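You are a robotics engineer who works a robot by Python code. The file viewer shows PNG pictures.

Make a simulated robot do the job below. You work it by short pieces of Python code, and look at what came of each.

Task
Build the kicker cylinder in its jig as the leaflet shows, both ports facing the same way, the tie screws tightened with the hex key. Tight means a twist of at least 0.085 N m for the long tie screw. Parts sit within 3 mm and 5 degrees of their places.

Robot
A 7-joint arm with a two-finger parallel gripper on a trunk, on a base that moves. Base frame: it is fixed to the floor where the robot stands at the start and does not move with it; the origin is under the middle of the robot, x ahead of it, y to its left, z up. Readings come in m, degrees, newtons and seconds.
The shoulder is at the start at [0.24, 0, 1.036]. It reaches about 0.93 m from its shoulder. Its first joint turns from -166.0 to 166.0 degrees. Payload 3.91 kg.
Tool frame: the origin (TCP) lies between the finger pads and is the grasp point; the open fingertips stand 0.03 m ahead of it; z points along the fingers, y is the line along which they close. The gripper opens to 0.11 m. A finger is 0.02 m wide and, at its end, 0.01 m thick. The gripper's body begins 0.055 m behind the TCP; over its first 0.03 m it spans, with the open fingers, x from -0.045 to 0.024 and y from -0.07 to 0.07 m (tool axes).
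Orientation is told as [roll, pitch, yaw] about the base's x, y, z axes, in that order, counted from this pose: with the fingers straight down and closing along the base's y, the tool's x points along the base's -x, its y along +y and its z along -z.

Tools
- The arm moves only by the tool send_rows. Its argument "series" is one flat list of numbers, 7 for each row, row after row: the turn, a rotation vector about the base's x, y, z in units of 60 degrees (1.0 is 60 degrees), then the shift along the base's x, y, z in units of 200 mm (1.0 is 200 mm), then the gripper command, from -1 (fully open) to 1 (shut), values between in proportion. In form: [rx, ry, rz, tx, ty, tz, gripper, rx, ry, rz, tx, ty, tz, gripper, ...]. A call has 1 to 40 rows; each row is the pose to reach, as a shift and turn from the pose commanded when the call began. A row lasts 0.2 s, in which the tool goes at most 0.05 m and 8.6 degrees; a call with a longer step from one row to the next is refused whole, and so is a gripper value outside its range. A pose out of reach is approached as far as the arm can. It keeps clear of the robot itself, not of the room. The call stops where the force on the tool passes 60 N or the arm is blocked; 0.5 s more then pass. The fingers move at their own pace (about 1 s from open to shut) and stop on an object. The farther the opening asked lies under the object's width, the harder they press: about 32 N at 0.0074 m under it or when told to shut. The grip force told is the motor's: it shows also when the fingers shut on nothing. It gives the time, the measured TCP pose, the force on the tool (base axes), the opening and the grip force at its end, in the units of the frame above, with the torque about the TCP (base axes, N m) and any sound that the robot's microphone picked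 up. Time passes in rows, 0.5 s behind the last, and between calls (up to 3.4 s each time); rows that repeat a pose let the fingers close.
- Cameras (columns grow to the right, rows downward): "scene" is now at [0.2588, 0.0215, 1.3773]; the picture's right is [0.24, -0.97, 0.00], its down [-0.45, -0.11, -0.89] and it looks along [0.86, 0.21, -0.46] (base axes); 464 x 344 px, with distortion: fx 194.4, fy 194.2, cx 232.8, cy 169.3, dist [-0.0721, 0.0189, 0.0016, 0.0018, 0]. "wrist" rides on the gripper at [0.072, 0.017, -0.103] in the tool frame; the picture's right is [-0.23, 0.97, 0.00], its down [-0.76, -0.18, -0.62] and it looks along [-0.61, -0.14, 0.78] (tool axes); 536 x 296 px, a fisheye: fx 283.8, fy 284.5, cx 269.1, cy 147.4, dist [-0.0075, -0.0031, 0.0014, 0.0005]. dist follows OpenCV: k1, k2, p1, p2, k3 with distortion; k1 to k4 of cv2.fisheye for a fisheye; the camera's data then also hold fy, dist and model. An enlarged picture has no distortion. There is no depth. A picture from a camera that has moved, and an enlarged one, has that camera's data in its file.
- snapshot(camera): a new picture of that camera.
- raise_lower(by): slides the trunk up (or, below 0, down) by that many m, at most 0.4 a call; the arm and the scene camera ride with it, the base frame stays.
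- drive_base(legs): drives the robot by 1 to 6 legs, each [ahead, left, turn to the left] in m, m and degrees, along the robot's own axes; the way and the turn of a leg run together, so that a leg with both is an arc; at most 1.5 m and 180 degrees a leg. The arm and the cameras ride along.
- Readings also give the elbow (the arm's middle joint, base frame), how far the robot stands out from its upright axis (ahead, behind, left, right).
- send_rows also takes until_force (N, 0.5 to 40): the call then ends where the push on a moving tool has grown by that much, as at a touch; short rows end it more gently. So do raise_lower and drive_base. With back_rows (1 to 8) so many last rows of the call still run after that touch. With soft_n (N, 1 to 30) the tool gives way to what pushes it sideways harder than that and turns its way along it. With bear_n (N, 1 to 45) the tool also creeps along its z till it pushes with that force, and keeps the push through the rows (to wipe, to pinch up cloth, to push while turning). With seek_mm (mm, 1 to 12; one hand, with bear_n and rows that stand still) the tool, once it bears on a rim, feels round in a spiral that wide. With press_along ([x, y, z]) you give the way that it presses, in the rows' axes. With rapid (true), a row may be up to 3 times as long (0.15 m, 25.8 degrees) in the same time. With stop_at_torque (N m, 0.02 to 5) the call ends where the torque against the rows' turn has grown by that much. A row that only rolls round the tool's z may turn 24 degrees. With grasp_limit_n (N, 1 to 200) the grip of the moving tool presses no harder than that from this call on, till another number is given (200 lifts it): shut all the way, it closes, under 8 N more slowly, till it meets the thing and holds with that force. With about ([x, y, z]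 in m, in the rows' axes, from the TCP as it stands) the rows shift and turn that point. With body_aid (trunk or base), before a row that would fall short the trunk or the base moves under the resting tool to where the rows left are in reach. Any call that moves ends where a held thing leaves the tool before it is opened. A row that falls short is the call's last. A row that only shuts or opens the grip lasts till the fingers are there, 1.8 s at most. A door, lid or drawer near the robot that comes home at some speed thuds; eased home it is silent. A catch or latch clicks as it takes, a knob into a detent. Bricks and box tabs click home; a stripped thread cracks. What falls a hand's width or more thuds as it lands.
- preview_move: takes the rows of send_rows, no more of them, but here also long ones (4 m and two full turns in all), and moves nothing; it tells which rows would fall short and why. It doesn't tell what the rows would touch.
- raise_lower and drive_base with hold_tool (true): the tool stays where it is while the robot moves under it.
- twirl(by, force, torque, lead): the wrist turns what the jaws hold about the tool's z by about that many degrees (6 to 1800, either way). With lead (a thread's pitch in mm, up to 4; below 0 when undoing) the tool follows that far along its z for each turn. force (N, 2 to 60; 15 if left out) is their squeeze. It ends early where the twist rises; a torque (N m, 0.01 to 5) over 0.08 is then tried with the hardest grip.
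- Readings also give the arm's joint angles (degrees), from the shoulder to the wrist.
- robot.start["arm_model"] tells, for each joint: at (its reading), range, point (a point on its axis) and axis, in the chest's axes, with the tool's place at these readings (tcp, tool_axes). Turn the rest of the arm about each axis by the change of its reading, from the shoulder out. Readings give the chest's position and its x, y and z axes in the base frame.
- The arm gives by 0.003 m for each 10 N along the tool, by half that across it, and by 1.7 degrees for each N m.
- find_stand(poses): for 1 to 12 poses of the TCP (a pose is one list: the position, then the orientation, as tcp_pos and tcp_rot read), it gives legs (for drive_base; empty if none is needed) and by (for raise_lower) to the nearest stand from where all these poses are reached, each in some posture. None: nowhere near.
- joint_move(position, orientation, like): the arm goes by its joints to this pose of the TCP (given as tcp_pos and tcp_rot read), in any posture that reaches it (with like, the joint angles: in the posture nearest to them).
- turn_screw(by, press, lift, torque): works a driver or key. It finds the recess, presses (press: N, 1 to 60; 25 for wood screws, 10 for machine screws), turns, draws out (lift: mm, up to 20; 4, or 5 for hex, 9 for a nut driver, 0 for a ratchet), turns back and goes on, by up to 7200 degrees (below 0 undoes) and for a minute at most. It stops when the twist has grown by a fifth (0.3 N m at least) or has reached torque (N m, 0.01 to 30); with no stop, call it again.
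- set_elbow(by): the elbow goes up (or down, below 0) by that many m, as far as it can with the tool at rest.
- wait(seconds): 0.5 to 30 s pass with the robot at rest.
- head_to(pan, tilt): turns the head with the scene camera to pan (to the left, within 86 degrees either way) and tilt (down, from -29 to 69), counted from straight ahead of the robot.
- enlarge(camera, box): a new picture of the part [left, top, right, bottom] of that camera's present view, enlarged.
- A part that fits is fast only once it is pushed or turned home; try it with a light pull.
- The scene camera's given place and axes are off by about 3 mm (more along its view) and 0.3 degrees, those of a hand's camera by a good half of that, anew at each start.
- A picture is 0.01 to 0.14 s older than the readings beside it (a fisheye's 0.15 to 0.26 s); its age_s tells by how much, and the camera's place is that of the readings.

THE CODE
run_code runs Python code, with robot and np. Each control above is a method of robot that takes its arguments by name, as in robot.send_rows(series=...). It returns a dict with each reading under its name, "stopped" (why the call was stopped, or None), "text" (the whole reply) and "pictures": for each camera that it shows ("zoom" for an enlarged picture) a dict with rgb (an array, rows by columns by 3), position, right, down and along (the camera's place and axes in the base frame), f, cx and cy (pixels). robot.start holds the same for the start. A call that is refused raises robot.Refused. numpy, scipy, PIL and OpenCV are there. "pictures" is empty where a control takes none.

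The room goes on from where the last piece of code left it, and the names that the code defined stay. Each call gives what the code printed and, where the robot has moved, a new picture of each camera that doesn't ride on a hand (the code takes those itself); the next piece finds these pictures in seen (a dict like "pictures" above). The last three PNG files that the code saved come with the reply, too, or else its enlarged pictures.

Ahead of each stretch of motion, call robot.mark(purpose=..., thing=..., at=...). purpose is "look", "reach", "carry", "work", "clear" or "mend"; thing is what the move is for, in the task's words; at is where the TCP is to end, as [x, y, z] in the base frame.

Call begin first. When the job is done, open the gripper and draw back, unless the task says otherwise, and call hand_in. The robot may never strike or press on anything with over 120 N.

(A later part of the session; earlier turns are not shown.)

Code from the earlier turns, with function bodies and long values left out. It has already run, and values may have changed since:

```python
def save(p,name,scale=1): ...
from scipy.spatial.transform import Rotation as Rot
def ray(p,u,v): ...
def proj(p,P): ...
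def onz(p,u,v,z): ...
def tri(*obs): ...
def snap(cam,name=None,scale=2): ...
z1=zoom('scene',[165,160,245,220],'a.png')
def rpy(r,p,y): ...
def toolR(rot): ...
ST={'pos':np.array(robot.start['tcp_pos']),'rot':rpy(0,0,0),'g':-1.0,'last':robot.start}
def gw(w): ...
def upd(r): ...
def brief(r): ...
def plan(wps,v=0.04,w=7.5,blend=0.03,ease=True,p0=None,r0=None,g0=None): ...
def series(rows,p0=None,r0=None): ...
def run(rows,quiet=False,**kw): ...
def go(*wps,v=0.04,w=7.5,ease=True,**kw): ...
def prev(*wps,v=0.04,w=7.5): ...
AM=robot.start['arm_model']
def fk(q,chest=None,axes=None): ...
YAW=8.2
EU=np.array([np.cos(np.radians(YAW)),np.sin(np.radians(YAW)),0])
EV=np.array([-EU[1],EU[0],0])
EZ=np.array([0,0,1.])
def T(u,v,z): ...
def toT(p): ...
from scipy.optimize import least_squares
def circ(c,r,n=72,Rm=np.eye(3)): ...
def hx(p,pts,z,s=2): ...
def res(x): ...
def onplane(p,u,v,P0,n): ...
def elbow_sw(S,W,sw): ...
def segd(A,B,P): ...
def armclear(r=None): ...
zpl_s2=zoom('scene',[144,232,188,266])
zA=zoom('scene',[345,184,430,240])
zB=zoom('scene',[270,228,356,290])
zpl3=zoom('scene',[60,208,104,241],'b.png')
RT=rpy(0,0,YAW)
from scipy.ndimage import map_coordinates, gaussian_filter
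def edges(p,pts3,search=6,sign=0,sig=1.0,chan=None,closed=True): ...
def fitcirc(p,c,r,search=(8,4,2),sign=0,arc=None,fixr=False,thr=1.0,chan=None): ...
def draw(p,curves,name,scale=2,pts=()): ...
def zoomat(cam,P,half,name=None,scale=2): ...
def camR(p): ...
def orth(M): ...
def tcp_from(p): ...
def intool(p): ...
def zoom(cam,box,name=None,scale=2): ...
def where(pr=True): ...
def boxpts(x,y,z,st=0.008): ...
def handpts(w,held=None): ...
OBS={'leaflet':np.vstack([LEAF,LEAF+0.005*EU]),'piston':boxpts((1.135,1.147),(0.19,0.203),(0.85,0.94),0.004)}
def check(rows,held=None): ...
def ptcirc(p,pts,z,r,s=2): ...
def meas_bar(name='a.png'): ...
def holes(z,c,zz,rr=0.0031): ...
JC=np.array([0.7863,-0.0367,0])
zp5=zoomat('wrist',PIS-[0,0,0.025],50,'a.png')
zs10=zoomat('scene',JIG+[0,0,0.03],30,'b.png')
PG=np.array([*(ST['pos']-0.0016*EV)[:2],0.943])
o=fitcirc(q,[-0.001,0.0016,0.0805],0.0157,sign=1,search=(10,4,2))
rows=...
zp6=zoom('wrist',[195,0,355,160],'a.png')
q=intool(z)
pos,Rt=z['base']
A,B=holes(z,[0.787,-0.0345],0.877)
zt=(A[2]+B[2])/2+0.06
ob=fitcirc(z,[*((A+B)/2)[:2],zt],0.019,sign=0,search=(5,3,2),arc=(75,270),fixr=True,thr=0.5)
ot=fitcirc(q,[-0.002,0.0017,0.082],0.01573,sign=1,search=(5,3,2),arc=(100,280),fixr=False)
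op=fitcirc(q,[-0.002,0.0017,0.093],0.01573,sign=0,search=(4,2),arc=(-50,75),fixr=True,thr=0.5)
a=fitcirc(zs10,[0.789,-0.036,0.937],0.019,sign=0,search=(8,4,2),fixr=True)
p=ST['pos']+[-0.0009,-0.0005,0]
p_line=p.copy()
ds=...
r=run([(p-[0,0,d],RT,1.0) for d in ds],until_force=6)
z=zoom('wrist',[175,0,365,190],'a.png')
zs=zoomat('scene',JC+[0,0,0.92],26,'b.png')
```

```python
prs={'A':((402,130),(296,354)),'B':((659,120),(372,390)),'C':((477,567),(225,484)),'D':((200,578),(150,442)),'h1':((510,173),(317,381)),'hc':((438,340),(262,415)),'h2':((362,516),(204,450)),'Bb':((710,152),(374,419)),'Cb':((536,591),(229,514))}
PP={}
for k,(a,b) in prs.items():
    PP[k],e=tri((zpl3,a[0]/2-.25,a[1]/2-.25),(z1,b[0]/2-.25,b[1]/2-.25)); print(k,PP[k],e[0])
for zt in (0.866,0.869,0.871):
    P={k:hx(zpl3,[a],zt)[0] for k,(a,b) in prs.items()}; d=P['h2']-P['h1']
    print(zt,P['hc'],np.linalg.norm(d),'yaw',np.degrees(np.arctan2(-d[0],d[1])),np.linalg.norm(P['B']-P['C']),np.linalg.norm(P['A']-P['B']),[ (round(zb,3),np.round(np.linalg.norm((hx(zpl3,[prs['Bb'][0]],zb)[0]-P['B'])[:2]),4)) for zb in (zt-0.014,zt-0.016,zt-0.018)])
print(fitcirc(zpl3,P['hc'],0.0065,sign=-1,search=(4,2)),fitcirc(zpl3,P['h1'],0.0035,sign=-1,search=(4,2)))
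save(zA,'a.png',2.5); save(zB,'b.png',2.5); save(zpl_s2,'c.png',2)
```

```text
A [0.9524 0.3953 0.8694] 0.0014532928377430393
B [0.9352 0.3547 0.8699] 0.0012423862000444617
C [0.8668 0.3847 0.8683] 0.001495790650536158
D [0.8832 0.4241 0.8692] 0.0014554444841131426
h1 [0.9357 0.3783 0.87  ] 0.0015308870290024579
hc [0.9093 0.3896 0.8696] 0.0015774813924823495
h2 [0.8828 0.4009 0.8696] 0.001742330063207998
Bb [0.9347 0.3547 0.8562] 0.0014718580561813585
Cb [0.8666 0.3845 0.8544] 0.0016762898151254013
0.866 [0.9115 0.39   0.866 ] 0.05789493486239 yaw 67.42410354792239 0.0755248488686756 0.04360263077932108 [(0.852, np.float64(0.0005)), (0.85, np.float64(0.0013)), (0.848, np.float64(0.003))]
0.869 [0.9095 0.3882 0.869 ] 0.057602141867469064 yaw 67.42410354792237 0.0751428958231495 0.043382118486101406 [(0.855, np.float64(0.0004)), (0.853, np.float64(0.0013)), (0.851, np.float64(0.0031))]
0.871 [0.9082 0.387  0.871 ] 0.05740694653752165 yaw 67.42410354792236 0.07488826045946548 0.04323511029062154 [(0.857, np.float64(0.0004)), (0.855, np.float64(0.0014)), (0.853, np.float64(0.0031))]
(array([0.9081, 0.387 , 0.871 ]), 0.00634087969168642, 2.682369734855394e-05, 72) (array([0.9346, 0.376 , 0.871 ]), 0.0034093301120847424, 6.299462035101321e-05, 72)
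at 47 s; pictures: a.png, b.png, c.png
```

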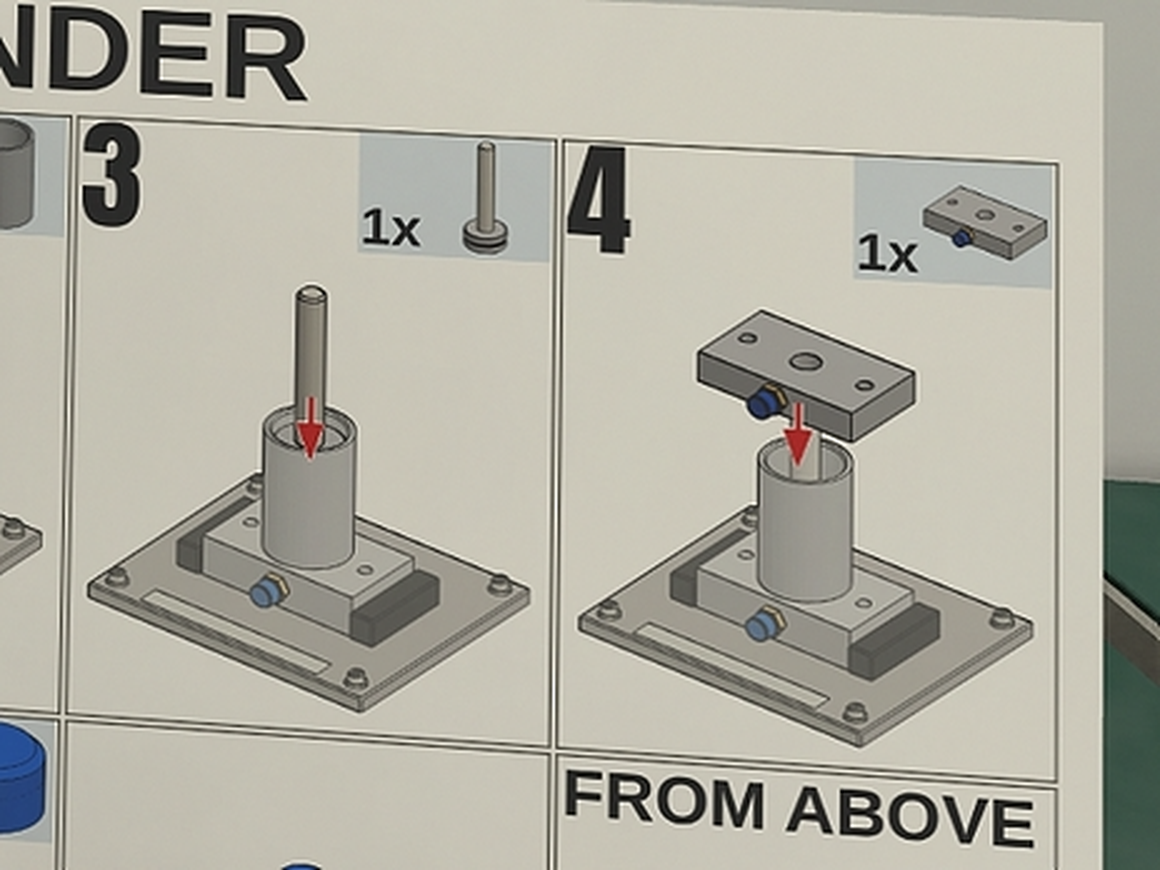

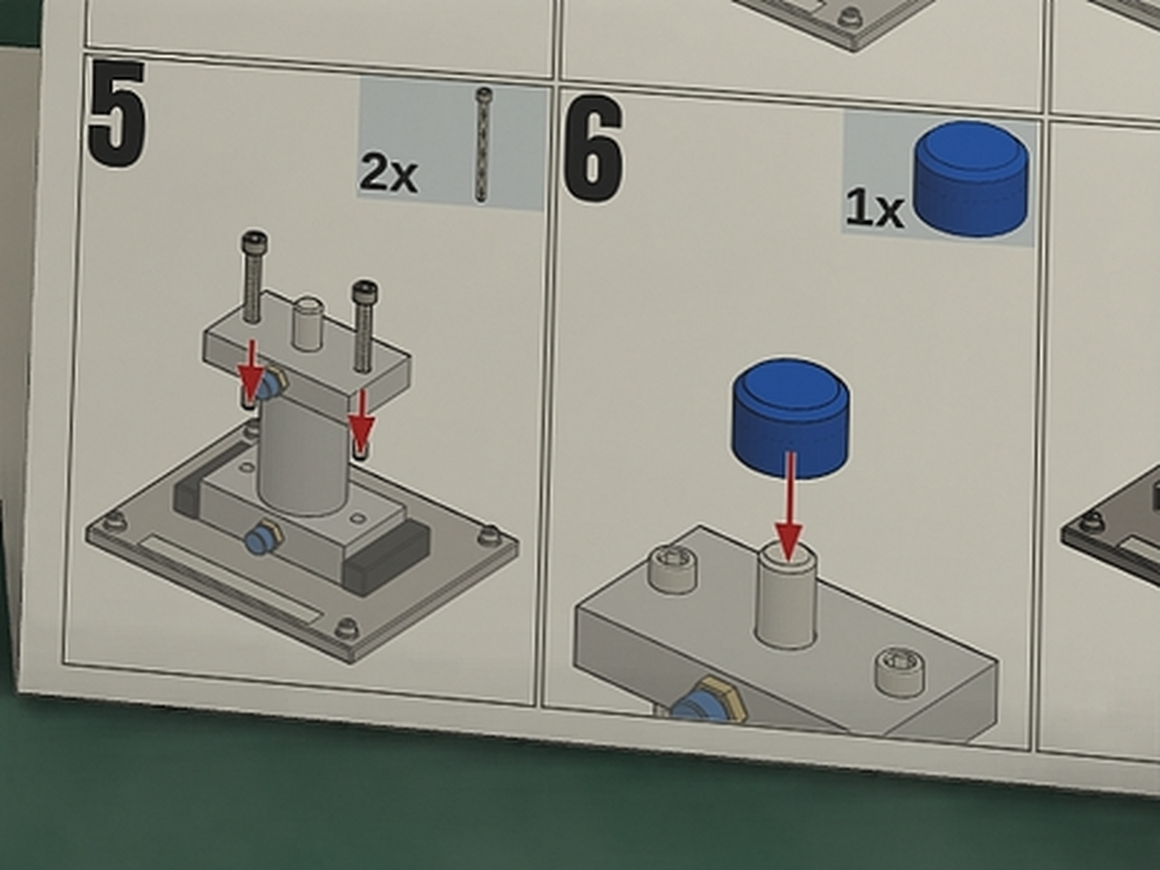

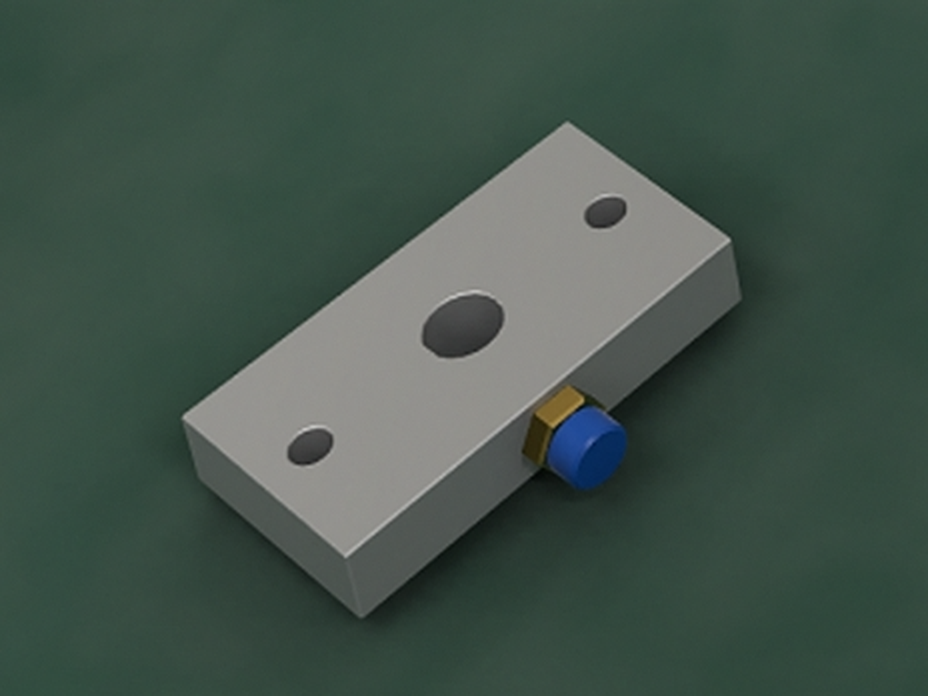

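```python
ST['pos']=np.array([p_line[0],p_line[1],0.976]); ST['rot']=RT
robot.mark(purpose='clear',thing='piston of the kicker cylinder',at=list(ST['pos']+[0,0,0.04]))
r=run([(ST['pos'],RT,gw(0.028))],quiet=True); print(r['gripper_width'])
PL=np.array([0.909,0.389,0.869]); RP=rpy(0,0,67.4)
OBS['barrel']=np.vstack([OBS['barrel'],boxpts((0.78,0.793),(-0.043,-0.03),(0.93,0.972),0.004)])
rows=plan([(ST['pos']+[0,0,0.045],RT,gw(0.04),0.025),(PL+[-0.01,-0.03,0.085],RP,gw(0.1)),(PL+[0,0,0.055],RP,gw(0.1),0.03)],v=0.045)
check(rows)
robot.mark(purpose='reach',thing='top plate with its port',at=list(PL+[0,0,0.0145]))
r=run(rows); where()
z=zoom('wrist',[165,0,375,210],'a.png'); pos,Rt=z['base']
def holes2(z,c,ev,rr=0.0034,search=(12,6,3,2),pr=True):
    c=np.array(c,float); a=fitcirc(z,c+0.029*ev,rr,sign=-1,search=search); b=fitcirc(z,c-0.029*ev,rr,sign=-1,search=search)
    k=0.058/np.linalg.norm(a[0]-b[0]); A=z['position']+k*(a[0]-z['position']); B=z['position']+k*(b[0]-z['position'])
    if pr: print('holes r %.4f %.4f'%(a[1]*k,b[1]*k),a[2:],b[2:],'mid',(A+B)/2,'yaw %.2f'%np.degrees(np.arctan2(-(A-B)[0],(A-B)[1])))
    return A,B
A,B=holes2(z,PL,RP.apply([0,1,0])); print('in tool',Rt.T@((A+B)/2-pos),Rt.T@(A-B))
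zs11=zoomat('scene',JC+[0,0,0.92],26,'b.png')
```

```text
0.0278
15 rows; clearances {'leaflet': 0.084, 'barrel': 0.008}
stopped: None | time_s=51.6 tcp_pos=[0.9095, 0.3903, 0.9251] tcp_rot=[0.0, 0.2, 67.3] wrist_force=[-0.6, 0.3, -0.1] ft_torque=[-0.04, 0.01, 0.01] gripper_width=0.0999 grasp_force=0.1 joint angles=[-101.2, 96.2, 98.7, 111.2, 87.0, 79.7, 95.3] elbow=[0.5596, 0.4624, 1.1964]
   extra: {"joints allow a turn about the tool's z of": [70.0, -270.0], 'stops so far': 1}
true tcp [0.9098 0.3905 0.9244] table [0.9562 0.2567 0.9244] rot [ 0.146   0.1698 67.33  ] | cmd [0.909 0.389 0.924] [ 0.   0.  67.4]
holes r 0.0034 0.0034 (6.720865147818826e-06, 72) (5.972323369251437e-06, 72) mid [0.9091 0.3922 0.8675] yaw 67.37
in tool [-0.0014  0.0011  0.0569] [0.     0.058  0.0001]
at 52 s; pictures: scene, a.png, b.png
```

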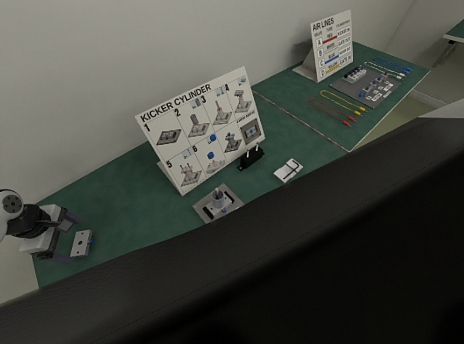

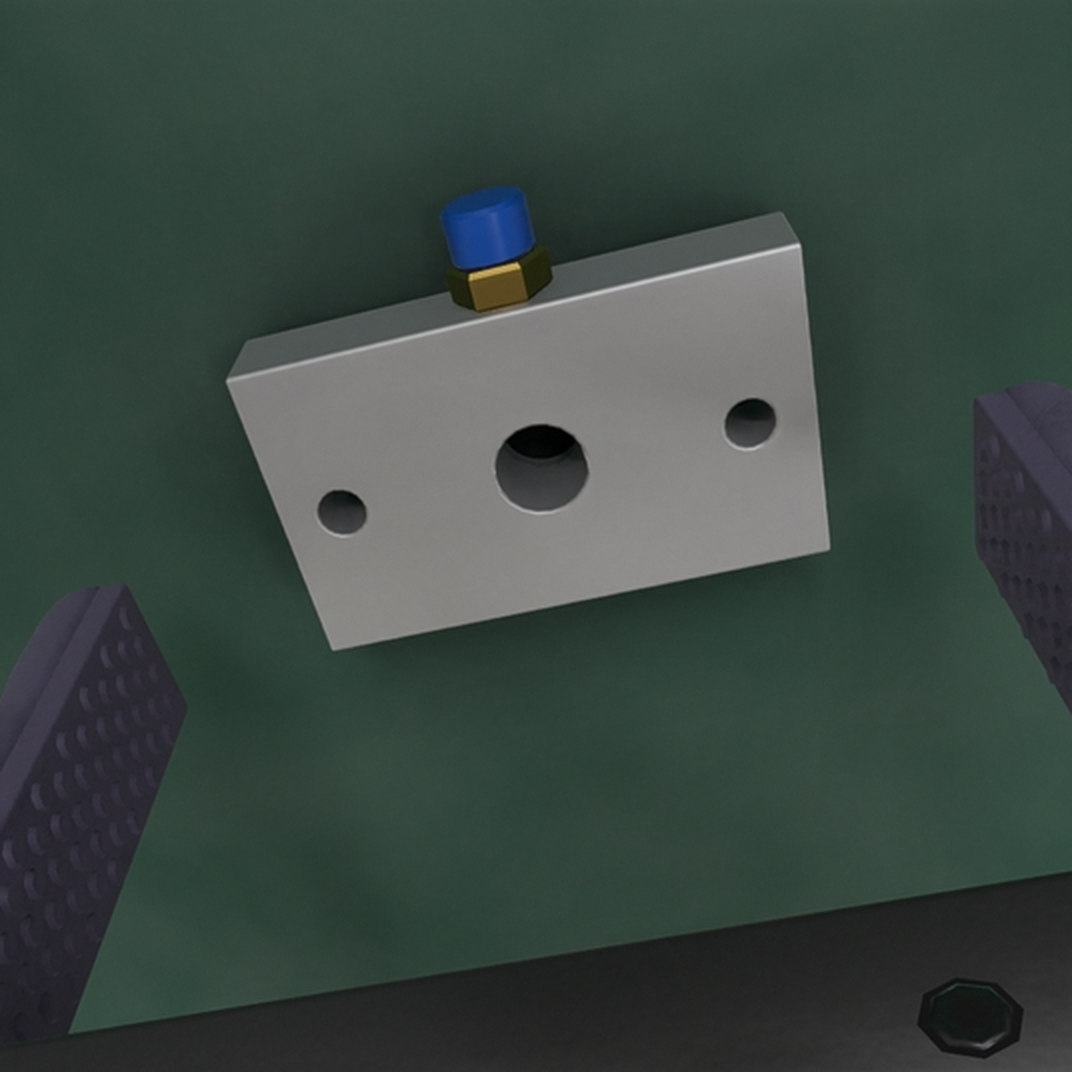

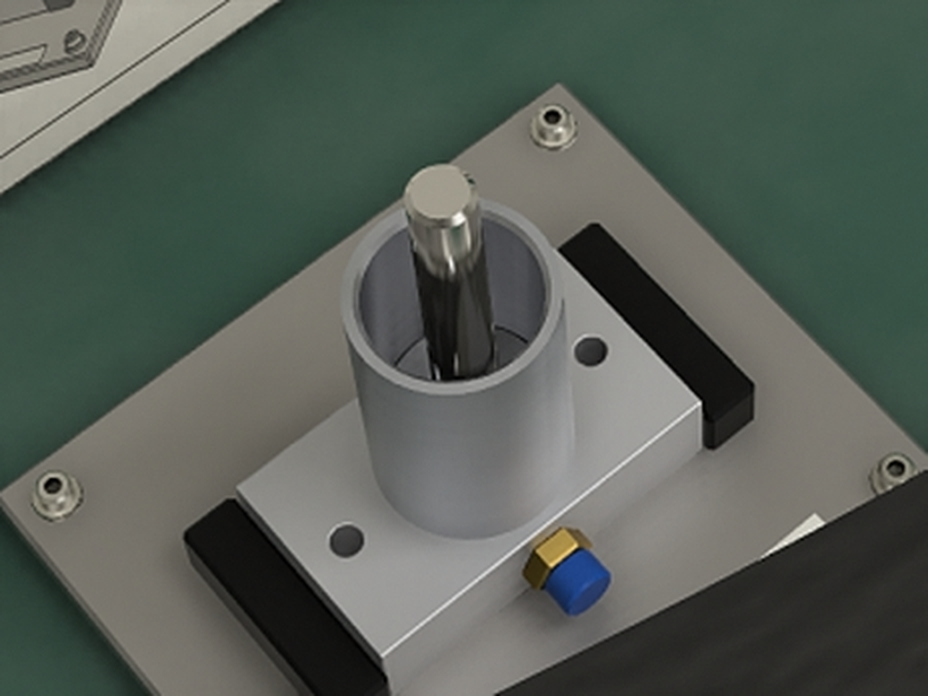

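```python
PG=ST['pos']+toolR(RP)@np.array([-0.0004,-0.0005,0.041])
r=go((PG,RP,gw(0.09)),v=0.022)
r=run([(PG,RP,1.0)]); where()
z=zoom('wrist',[150,15,390,255],'b.png'); pos,Rt=z['base']
A,B=holes2(z,pos+Rt@np.array([-0.001,0.0016,0.016]),RP.apply([0,1,0])); print('in tool',Rt.T@((A+B)/2-pos),Rt.T@(A-B))
assert 0.071<r['gripper_width']<0.077
RJ=rpy(0,0,8.0)
rows=plan([(PG+[0,0,0.035],RP,None,0.022),(JC+[0.025,0.09,1.03],rpy(0,0,16),None),(JC+[0,0,1.03],RJ,None,0.03),(JC+[0,0,1.017],RJ,None,0.015)],v=0.042)
check(rows,boxpts((-.022,.036),(-.038,.038),(0.016,0.035)))
robot.mark(purpose='carry',thing='top plate with its port',at=list(JC+[0,0,0.967]))
r=run(rows); where()
z=zoom('wrist',[165,0,375,210],'a.png'); pos,Rt=z['base']
A,B=holes2(z,pos+Rt@np.array([-0.001,0.0016,0.016]),EV); print('in tool',Rt.T@((A+B)/2-pos),Rt.T@(A-B))
holes(z,[0.787,-0.0345],0.877)
```

```text
stopped: None | time_s=52.8 tcp_pos=[0.9093, 0.3879, 0.8843] tcp_rot=[0.0, 0.2, 67.4] wrist_force=[-0.7, -0.7, 0.8] ft_torque=[-0.01, 0.01, 0.02] gripper_width=0.0895 grasp_force=0.1 joint angles=[-100.2, 93.4, 102.9, 110.3, 91.1, 76.8, 94.7] elbow=[0.5657, 0.4665, 1.1721]
   extra: {"joints allow a turn about the tool's z of": [70.0, -270.0], 'stops so far': 1}
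stopped: None | time_s=54.1 tcp_pos=[0.9094, 0.388, 0.8846] tcp_rot=[0.0, 0.2, 67.4] wrist_force=[0.6, -0.9, -0.3] ft_torque=[-0.01, 0.02, -0.01] gripper_width=0.0753 grasp_force=31.6 joint angles=[-100.2, 93.4, 102.9, 110.3, 91.1, 76.8, 94.7] elbow=[0.5693, 0.4657, 1.1721]
   extra: {'mean force': [-0.05, 0.04, 0.09], "joints allow a turn about the tool's z of": [70.0, -270.0], 'stops so far': 1}
true tcp [0.91   0.3893 0.8844] table [0.9563 0.2555 0.8844] rot [ 0.0151  0.1192 67.2315] | cmd [0.9096 0.3892 0.883 ] [ 0.   0.  67.4]
holes r 0.0034 0.0034 (7.3799003690519505e-06, 72) (5.119314801302691e-06, 72) mid [0.9093 0.3918 0.8686] yaw 67.43
in tool [-0.002   0.0016  0.0159] [0.0002 0.058  0.    ]
17 rows; clearances {'leaflet': 0.089, 'barrel': 0.01}
stopped: None | time_s=58.0 tcp_pos=[0.7863, -0.0372, 1.0185] tcp_rot=[0.0, -0.1, 8.0] wrist_force=[0.6, -0.8, -0.7] ft_torque=[0.0, -0.04, 0.01] gripper_width=0.0753 grasp_force=32.1 joint angles=[-53.5, 108.6, 82.1, 144.6, 72.9, 79.3, 72.9] elbow=[0.8069, 0.3199, 1.2801]
   extra: {"joints allow a turn about the tool's z of": [100.0, -250.0], 'stops so far': 1}
true tcp [ 0.7859 -0.0355  1.0169] table [ 0.7728 -0.1472  1.0169] rot [-0.0492 -0.1853  8.0532] | cmd [ 0.7863 -0.0367  1.017 ] [0. 0. 8.]
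holes r 0.0035 0.0035 (4.7814177884719514e-05, 72) (7.2874432208141354e-06, 72) mid [ 0.7877 -0.0336  1.0012] yaw 8.26
in tool [-0.002   0.0016  0.0158] [ 0.0002  0.058  -0.0001]
holes r 0.0031 0.0030 mid [ 0.7864 -0.0337  0.8756] yaw 7.92
at 58 s; pictures: scene, b.png, a.png
```

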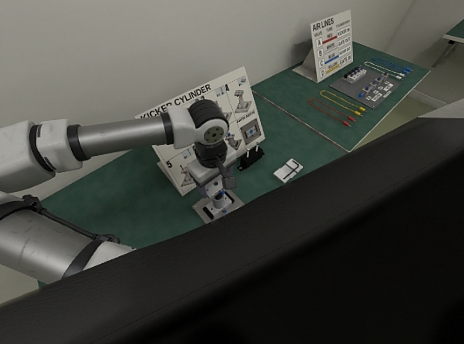

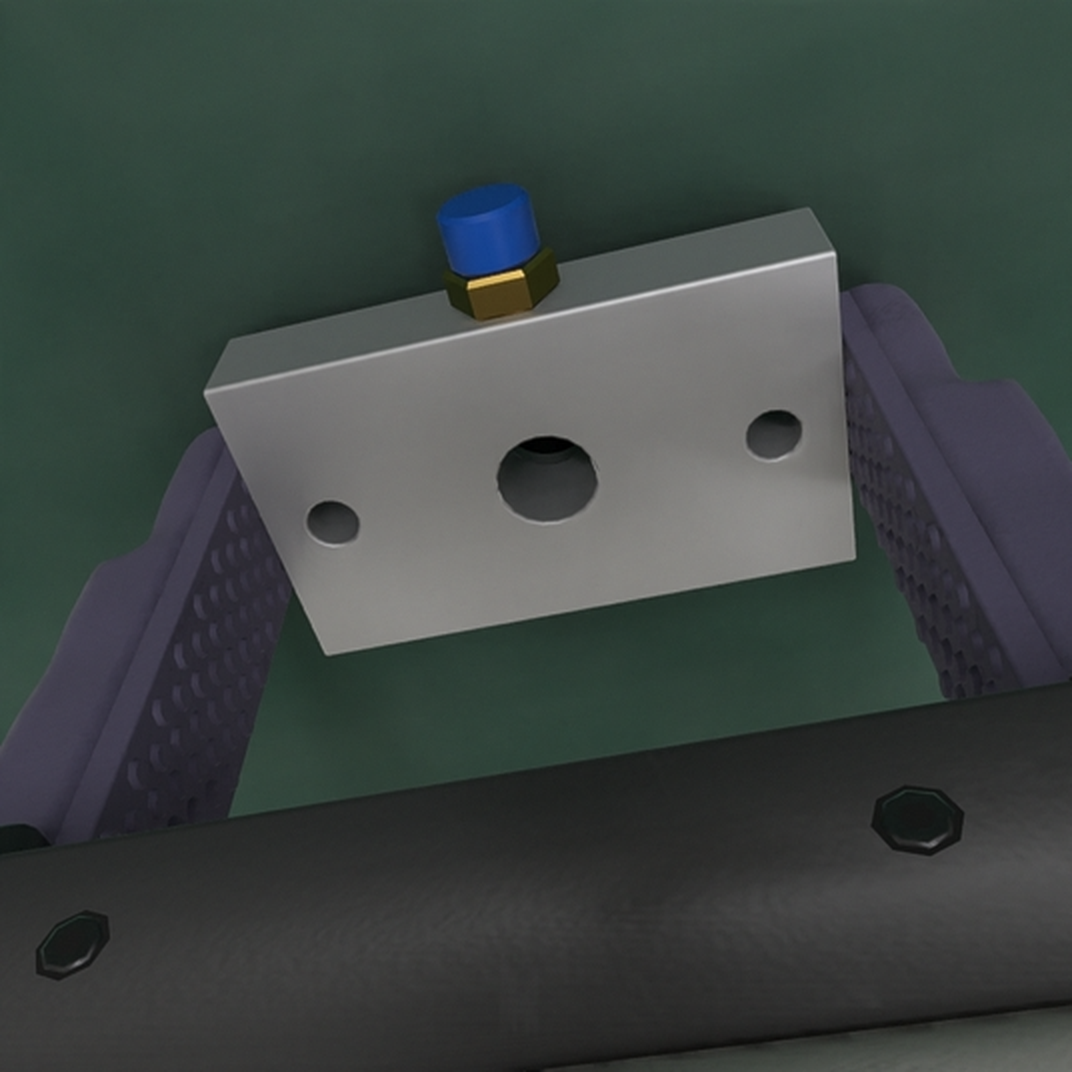

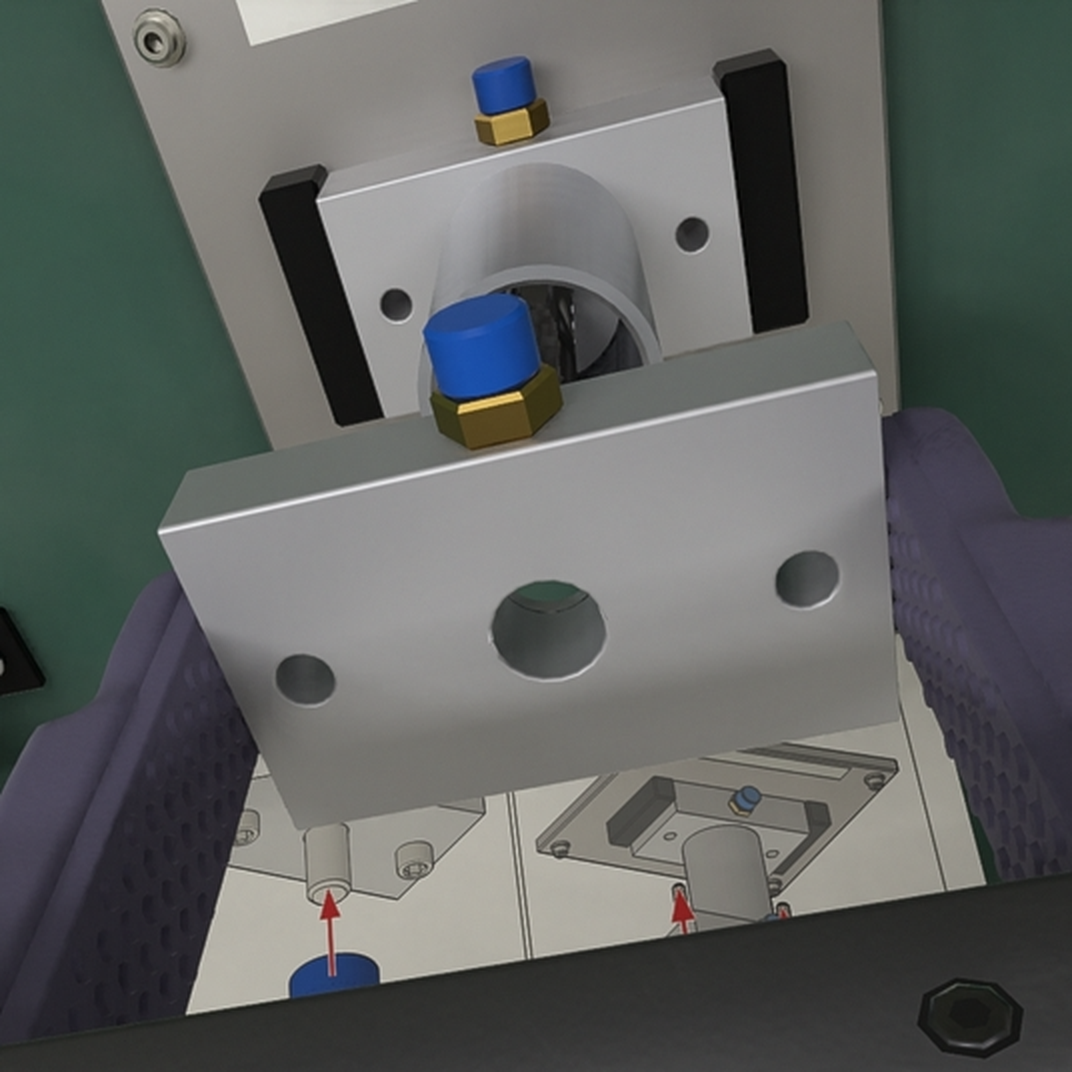

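```python
p=ST['pos']+[-0.0012,-0.0002,0]; p_line=p.copy(); RJ=rpy(0,0,7.7)
ds=[0.004,0.007,0.009,0.0105,0.012,0.014,0.017,0.021,0.026,0.031,0.036,0.040,0.043,0.045,0.0465,0.048,0.0495,0.051,0.0525,0.054]
r=run([(p-[0,0,d],RJ,1.0) for d in ds],until_force=6); where()
z=zoom('wrist',[165,0,375,210],'a.png'); pos,Rt=z['base']
A,B=holes2(z,pos+Rt@np.array([-0.002,0.0016,0.016]),EV); print('in tool',Rt.T@((A+B)/2-pos),Rt.T@(A-B))
zs=zoomat('scene',JC+[0,0,0.92],26,'b.png')
```

```text
stopped: stopped in row 20: the force on the tool changed by as much as was asked; the commanded pose now lies on the row's line, as far along as the tool got | time_s=62.7 tcp_pos=[0.7836, -0.0381, 0.9679] tcp_rot=[0.0, -0.1, 7.6] wrist_force=[-1.0, 0.2, 0.8] ft_torque=[0.02, 0.04, 0.03] gripper_width=0.0753 grasp_force=31.7 joint angles=[-50.9, 106.1, 92.1, 145.9, 82.6, 75.6, 70.3] elbow=[0.8261, 0.3121, 1.259]
   extra: {"joints allow a turn about the tool's z of": [100.0, -240.0], 'stops so far': 1, 'stopped in row 20': "the force on the tool changed by as much as was asked; the commanded pose now lies on the row's line, as far along as the tool got"}
true tcp [ 0.7841 -0.0351  0.9674] table [ 0.7711 -0.1466  0.9674] rot [-0.0238 -0.2171  7.5702] | cmd [ 0.7836 -0.0381  0.9679] [ 0.  -0.1  7.6]
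holes r 0.0035 0.0035 (2.6383878165399605e-05, 72) (2.6865381190055264e-05, 72) mid [ 0.7859 -0.0332  0.9516] yaw 7.78
in tool [-0.002   0.0016  0.0158] [ 0.0002  0.058  -0.    ]
at 63 s; pictures: scene, a.png, b.png
```

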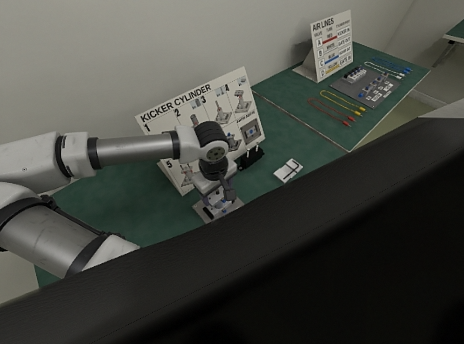

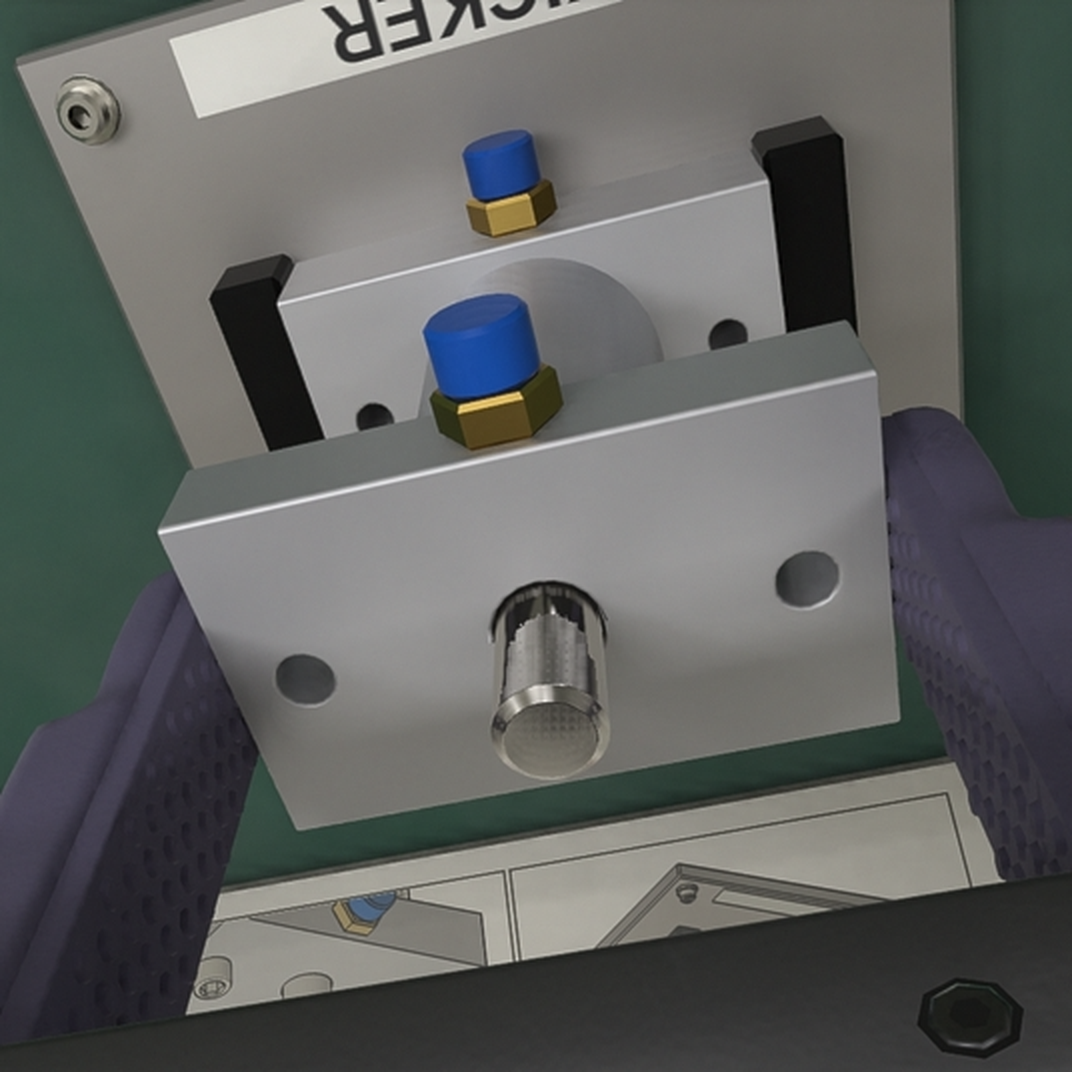

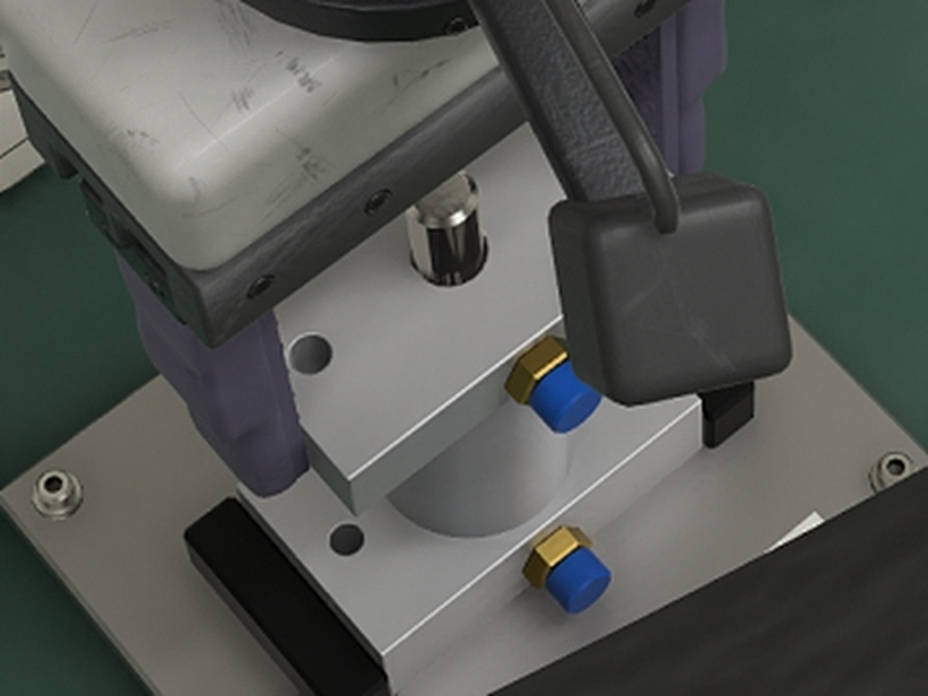

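```python
def fitline(p,A,B,search=3,ridge=True,n=60,skip=None):
    t=np.linspace(0.04,0.96,n)
    if skip: t=t[(t<skip[0])|(t>skip[1])]
    q=proj(p,A+t[:,None]*(B-A)); d=q[-1]-q[0]; nn=np.array([d[1],-d[0]])/np.linalg.norm(d); im=gaussian_filter(p['rgb'].astype(float).mean(2),0.7); s=np.arange(-search,search+.01,.1); o=[]
    for a in q:
        xy=a+s[:,None]*nn; v=map_coordinates(im,[xy[:,1],xy[:,0]],order=3); o.append(xy[np.argmax(v if ridge else np.abs(np.gradient(v)))])
    P=np.array([onz(p,u,v,A[2]) for u,v in o]); c=P.mean(0); d=np.linalg.svd(P-c)[2][0]; d*=np.sign(d@(B-A)); return c,d
for nm,pts,zz in (('top',[(160,532),(876,373)],0.9516),('bottom',[(279,304),(767,180)],0.8776)):
    a,b=hx(z,pts,zz); c,d=fitline(z,a,b); print(nm,'len %.4f'%np.linalg.norm(a-b),'mid',toT((a+b)/2),'yaw %.2f'%np.degrees(np.arctan2(-d[0],d[1])))
LIM=np.array(AM['range'])
def ik(S,head,pos,Rt,sw,q0):
    ax=rpy(0,0,head).as_matrix(); chest=S-ax@np.array([0.1,0,0])
    def res(q):
        t,R_,pts=fk(q,chest,ax); Sx,E,W=pts[1],pts[3],pts[5]; n=(W-Sx)/np.linalg.norm(W-Sx); up=EZ-n*n[2]; up/=np.linalg.norm(up); lf=np.cross(up,n); e=E-(Sx+W)/2
        return np.r_[(t-pos)*100,Rot.from_matrix(orth(R_)@Rt.T).as_rotvec()*20,(np.arctan2(e@lf,e@up)-np.radians(sw))*10]
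    o=least_squares(res,q0,max_nfev=60); return o.x,o.cost
def Rkey(yawT,th): return rpy(0,th,YAW+yawT)
print(toolR(Rkey(-90,60)).T@np.c_[EU,EV,EZ])
q0=np.array(ST['last']['joint angles'],float)
for su,sv in [(0.46,-0.46),(0.48,-0.50),(0.44,-0.50)]:
    S=T(su,sv,1.159); print('stand',su,sv)
    for th in (55,62):
        Rt=toolR(Rkey(-90,th)); pos=T(0.70,-0.44,0.8625)-0.02*Rt[:,2]
        for sw in (50,65):
            q,c=ik(S,18,pos,Rt,sw,[-20,105,120,130,90,100,150]); print(' pick',th,sw,q.round(0),round(c,4))
    for hv in (-0.119,-0.177):
        for yw in (0,30,60,90,120):
            Rt=toolR(Rkey(yw,-30)); pos=T(0.7735,hv,1.005)-0.02*Rt[:,2]
            q,c=ik(S,18,pos,Rt,80,[-90,100,80,135,80,80,150-yw]); print(' turn',hv,yw,q.round(0),round(c,4))
```

```text
top len 0.0754 mid [ 0.7516 -0.1446  0.9516] yaw 7.76
bottom len 0.0749 mid [ 0.752  -0.1442  0.8776] yaw 7.92
[[-0.     0.5    0.866]
 [ 1.     0.     0.   ]
 [-0.     0.866 -0.5  ]]
stand 0.46 -0.46
 pick 55 50 [ -5. 109. 135. 136.  85.  95. 158.] 0.0
 pick 55 65 [-14.  99. 127. 136.  90. 109. 157.] 0.0
 pick 62 50 [ -0. 106. 138. 132.  82. 100. 156.] 0.0
 pick 62 65 [-10.  96. 130. 132.  88. 114. 155.] 0.0
 turn -0.119 0 [-112.  102.   89.  124.   81.   54.  178.] 0.0
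 turn -0.119 30 [-110.  102.   88.  132.  102.   62.  131.] 0.0
 turn -0.119 60 [-100.  102.   88.  132.  110.   80.   94.] 0.0
 turn -0.119 90 [-90. 102.  89. 126. 107.  97.  64.] 0.0
 turn -0.119 120 [-82. 101.  91. 115.  98. 108.  39.] 0.0
 turn -0.177 0 [-112.  102.   88.  133.   87.   54.  167.] 0.0
 turn -0.177 30 [-107.  102.   86.  139.  105.   66.  121.] 0.0
 turn -0.177 60 [-96. 102.  87. 139. 110.  85.  85.] 0.0
 turn -0.177 90 [-85. 102.  88. 132. 104. 101.  55.] 0.0
 turn -0.177 120 [-78. 101.  90. 121.  94. 111.  29.] 0.0
stand 0.48 -0.5
 pick 55 50 [-11. 109. 138. 142.  91.  96. 156.] 0.0
 pick 55 65 [-21.  99. 130. 142.  96. 110. 157.] 0.0
 pick 62 50 [ -6. 106. 140. 138.  88. 100. 154.] 0.0
 pick 62 65 [-16.  96. 133. 138.  93. 114. 154.] 0.0
 turn -0.119 0 [-115.  101.   90.  119.   77.   54.  187.] 0.0
 turn -0.119 30 [-114.  102.   89.  128.   99.   60.  140.] 0.0
 turn -0.119 60 [-106.  102.   89.  129.  110.   76.  101.] 0.0
 turn -0.119 90 [-95. 102.  89. 124. 108.  94.  71.] 0.0
 turn -0.119 120 [-87. 101.  91. 114. 101. 106.  45.] 0.0
 turn -0.177 0 [-116.  102.   89.  129.   82.   54.  177.] 0.0
 turn -0.177 30 [-113.  102.   87.  136.  102.   63.  130.] 0.0
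 turn -0.177 60 [-103.  102.   87.  137.  110.   81.   92.] 0.0
 turn -0.177 90 [-92. 102.  88. 131. 106.  98.  62.] 0.0
 turn -0.177 120 [-84. 101.  90. 121.  97. 109.  36.] 0.0
stand 0.44 -0.5
 pick 55 50 [-14. 109. 135. 136.  92.  97. 163.] 0.0
 pick 55 65 [-23.  99. 128. 136.  98. 111. 164.] 0.0
 pick 62 50 [ -9. 106. 138. 133.  90. 103. 161.] 0.0
 pick 62 65 [-19.  96. 130. 133.  96. 116. 162.] 0.0
 turn -0.119 0 [-108.  101.   91.  116.   78.   54.  184.] 0.0
 turn -0.119 30 [-106.  102.   90.  123.  100.   61.  137.] 0.0
 turn -0.119 60 [-99. 102.  89. 124. 110.  78. 100.] 0.0
 turn -0.119 90 [-89. 101.  90. 118. 108.  94.  70.] 0.0
 turn -0.119 120 [-80. 101.  92. 107. 101. 107.  45.] 0.0
 turn -0.177 0 [-109.  102.   89.  125.   84.   54.  173.] 0.0
 turn -0.177 30 [-105.  102.   88.  132.  104.   64.  127.] 0.0
 turn -0.177 60 [-96. 102.  88. 132. 110.  82.  91.] 0.0
 turn -0.177 90 [-85. 102.  89. 125. 106.  99.  62.] 0.0
 turn -0.177 120 [-78. 101.  91. 114.  97. 109.  36.] 0.0
at 63 s; pictures: none, as the robot has not moved
```

```python
ST['pos']=np.array([p_line[0],p_line[1],0.967]); ST['rot']=RJ
robot.mark(purpose='clear',thing='top plate with its port',at=list(ST['pos']+[0,0,0.06]))
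rows=[(ST['pos'],RJ,gw(0.095))]+plan([(ST['pos']+[0,0,0.06],RJ,None)],v=0.03,g0=gw(0.095))
r=run(rows); where()
zfo=zoom('wrist',[150,0,400,250],'b.png'); zfo_w=r['gripper_width']; A,B=holes2(zfo,[0.787,-0.034,0.951],EV)
def leg_to(Sx,head):
    r=ST['last']; ax=np.array(r['chest axes'])[0]; h=np.degrees(np.arctan2(ax[1],ax[0])); c=np.array(r['chest position'])-0.14*ax
    d=Sx-0.24*rpy(0,0,head).apply([1,0,0])-c; dh=head-h; v=rpy(0,0,-(h+dh/2)).apply(d)/np.sinc(dh/360); return [float(v[0]),float(v[1]),float(dh)]
leg=leg_to(T(0.46,-0.46,0),18); print(leg)
robot.mark(purpose='reach',thing='tie screw',at=list(T(0.73,-0.52,1.027)))
r=upd(robot.drive_base(legs=[leg])); print(r['text']); armclear(); where()
w=snap('wrist','a.png')
```

```text
stopped: None | time_s=64.4 tcp_pos=[0.7845, -0.0387, 1.0282] tcp_rot=[0.0, -0.1, 7.6] wrist_force=[-0.6, -1.0, 0.7] ft_torque=[-0.03, 0.01, -0.03] gripper_width=0.0954 grasp_force=0.2 joint angles=[-53.5, 109.0, 80.2, 144.2, 71.1, 80.2, 73.5] elbow=[0.8072, 0.3207, 1.2808]
   extra: {"joints allow a turn about the tool's z of": [100.0, -250.0], 'stops so far': 1}
true tcp [ 0.7849 -0.037   1.0274] table [ 0.7716 -0.1485  1.0274] rot [ 0.0299 -0.2248  7.5911] | cmd [ 0.7851 -0.0369  1.027 ] [0.  0.  7.7]
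holes r 0.0034 0.0035 (6.778809250652636e-06, 72) (3.7621241990629627e-06, 72) mid [ 0.786  -0.0343  0.9519] yaw 7.73
[-0.0675719178430754, -0.6044728602535379, 26.244348591828796]
time_s: 69.7
tcp_pos: [0.7983, -0.4061, 1.0284]
tcp_rot: [-0.1, -0.1, 34.1]
wrist_force: [0.0, -0.5, -0.8]
ft_torque: [-0.01, 0.01, 0.0]
gripper_width: 0.0954
grasp_force: 0.1
joint angles: [-53.6, 109.0, 80.2, 144.3, 71.1, 80.2, 73.5]
elbow: [0.6563, -0.0743, 1.2846]
trunk travel left (down, up): [-0.675, 0.007]
robot x, y, heading: [0.2884, -0.4611, 18.3]
stands out: [0.56, 0.34, 0.34, 0.34]
chest position: [0.4253, -0.4176, 1.1609]
chest axes: [[0.9495, 0.3139, -0.0002], [-0.3139, 0.9495, -0.0003], [0.0001, 0.0004, 1.0]]
head pan, tilt: [-25.0, 55.0]
stops so far: 1
forearm axis to leaflet 0.326 swivel 74 shoulder [ 0.4598 -0.4565  1.1609]
true tcp [ 0.799  -0.4059  1.0263] table [ 0.733  -0.5157  1.0263] rot [-0.0319 -0.1182 34.1581] | cmd [ 0.7983 -0.4061  1.0284] [-0.1 -0.1 34.1]
at 70 s; pictures: scene, b.png, a.png
```

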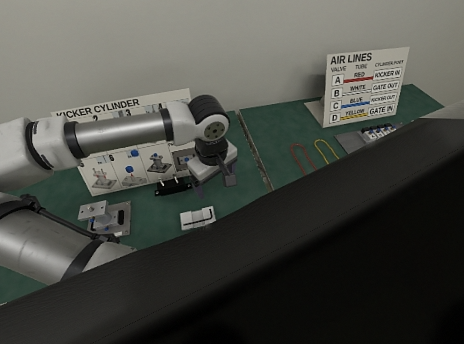

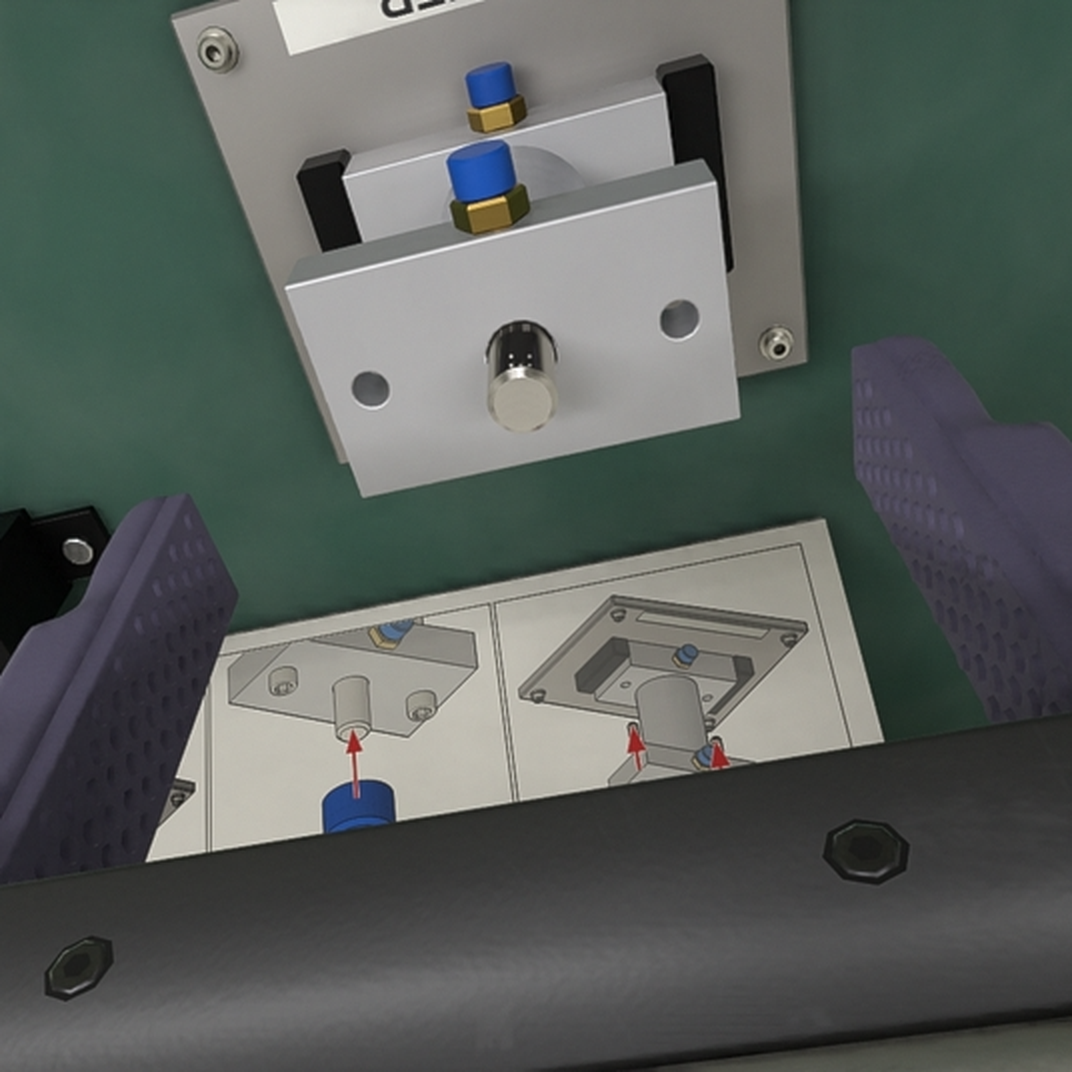

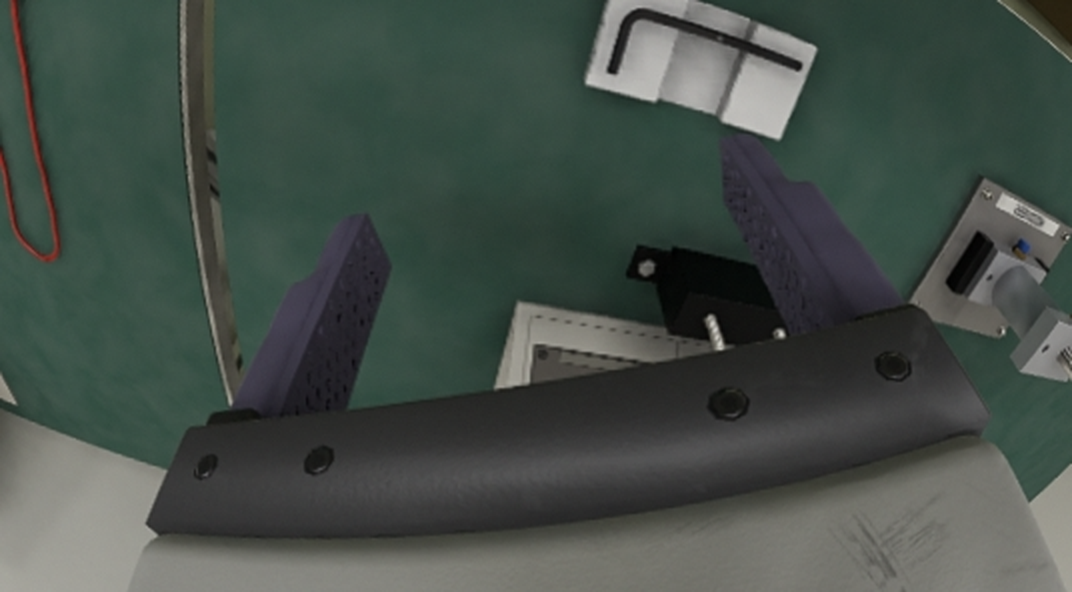

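```python
zk=zoom('wrist',[288,0,412,124],'a.png',2.5); R_k=ST['last']
zks=zoom('scene',[174,199,222,235],'b.png',2.5)
zss=zoom('scene',[150,165,198,201],'c.png',2.5)
zk_tip=zoom('wrist',[366,0,426,60]); zk_sh=zoom('wrist',[285,0,345,60])
q=intool(zfo)
for zz in (0.026,0.028,0.03):
    P=hx(q,[(188,493),(239,595),(851,351),(853,473)],zz); P2=hx(intool(zp6),[(420,645),(561,614)],zz); P3=hx(intool(zp5),[(228,793),(903,645)],zz)
    print(zz,P.mean(0),'w-open',P[2,1]-P[0,1]-zfo_w,P2[1,1]-P2[0,1]-0.0112,P3[1,1]-P3[0,1]-0.0349,'finger width',P[0,0]-P[1,0],P[2,0]-P[3,0])
```

```text
0.026 [0.0003 0.0019 0.026 ] w-open -0.0010418701202905833 0.001066566704855429 0.0006226967426144481 finger width 0.018772722922291575 0.018617990407432422
0.028 [-0.0008  0.0017  0.028 ] w-open 0.0004165244682675373 0.0012561581531530409 0.001171733786549757 finger width 0.019062873199297642 0.018905749146341758
0.03 [-0.0019  0.0015  0.03  ] w-open 0.0018749190568256163 0.0014457496014506528 0.001720770830485066 finger width 0.019353023476303688 0.01919350788525105
at 70 s; pictures: a.png, b.png, c.png
```

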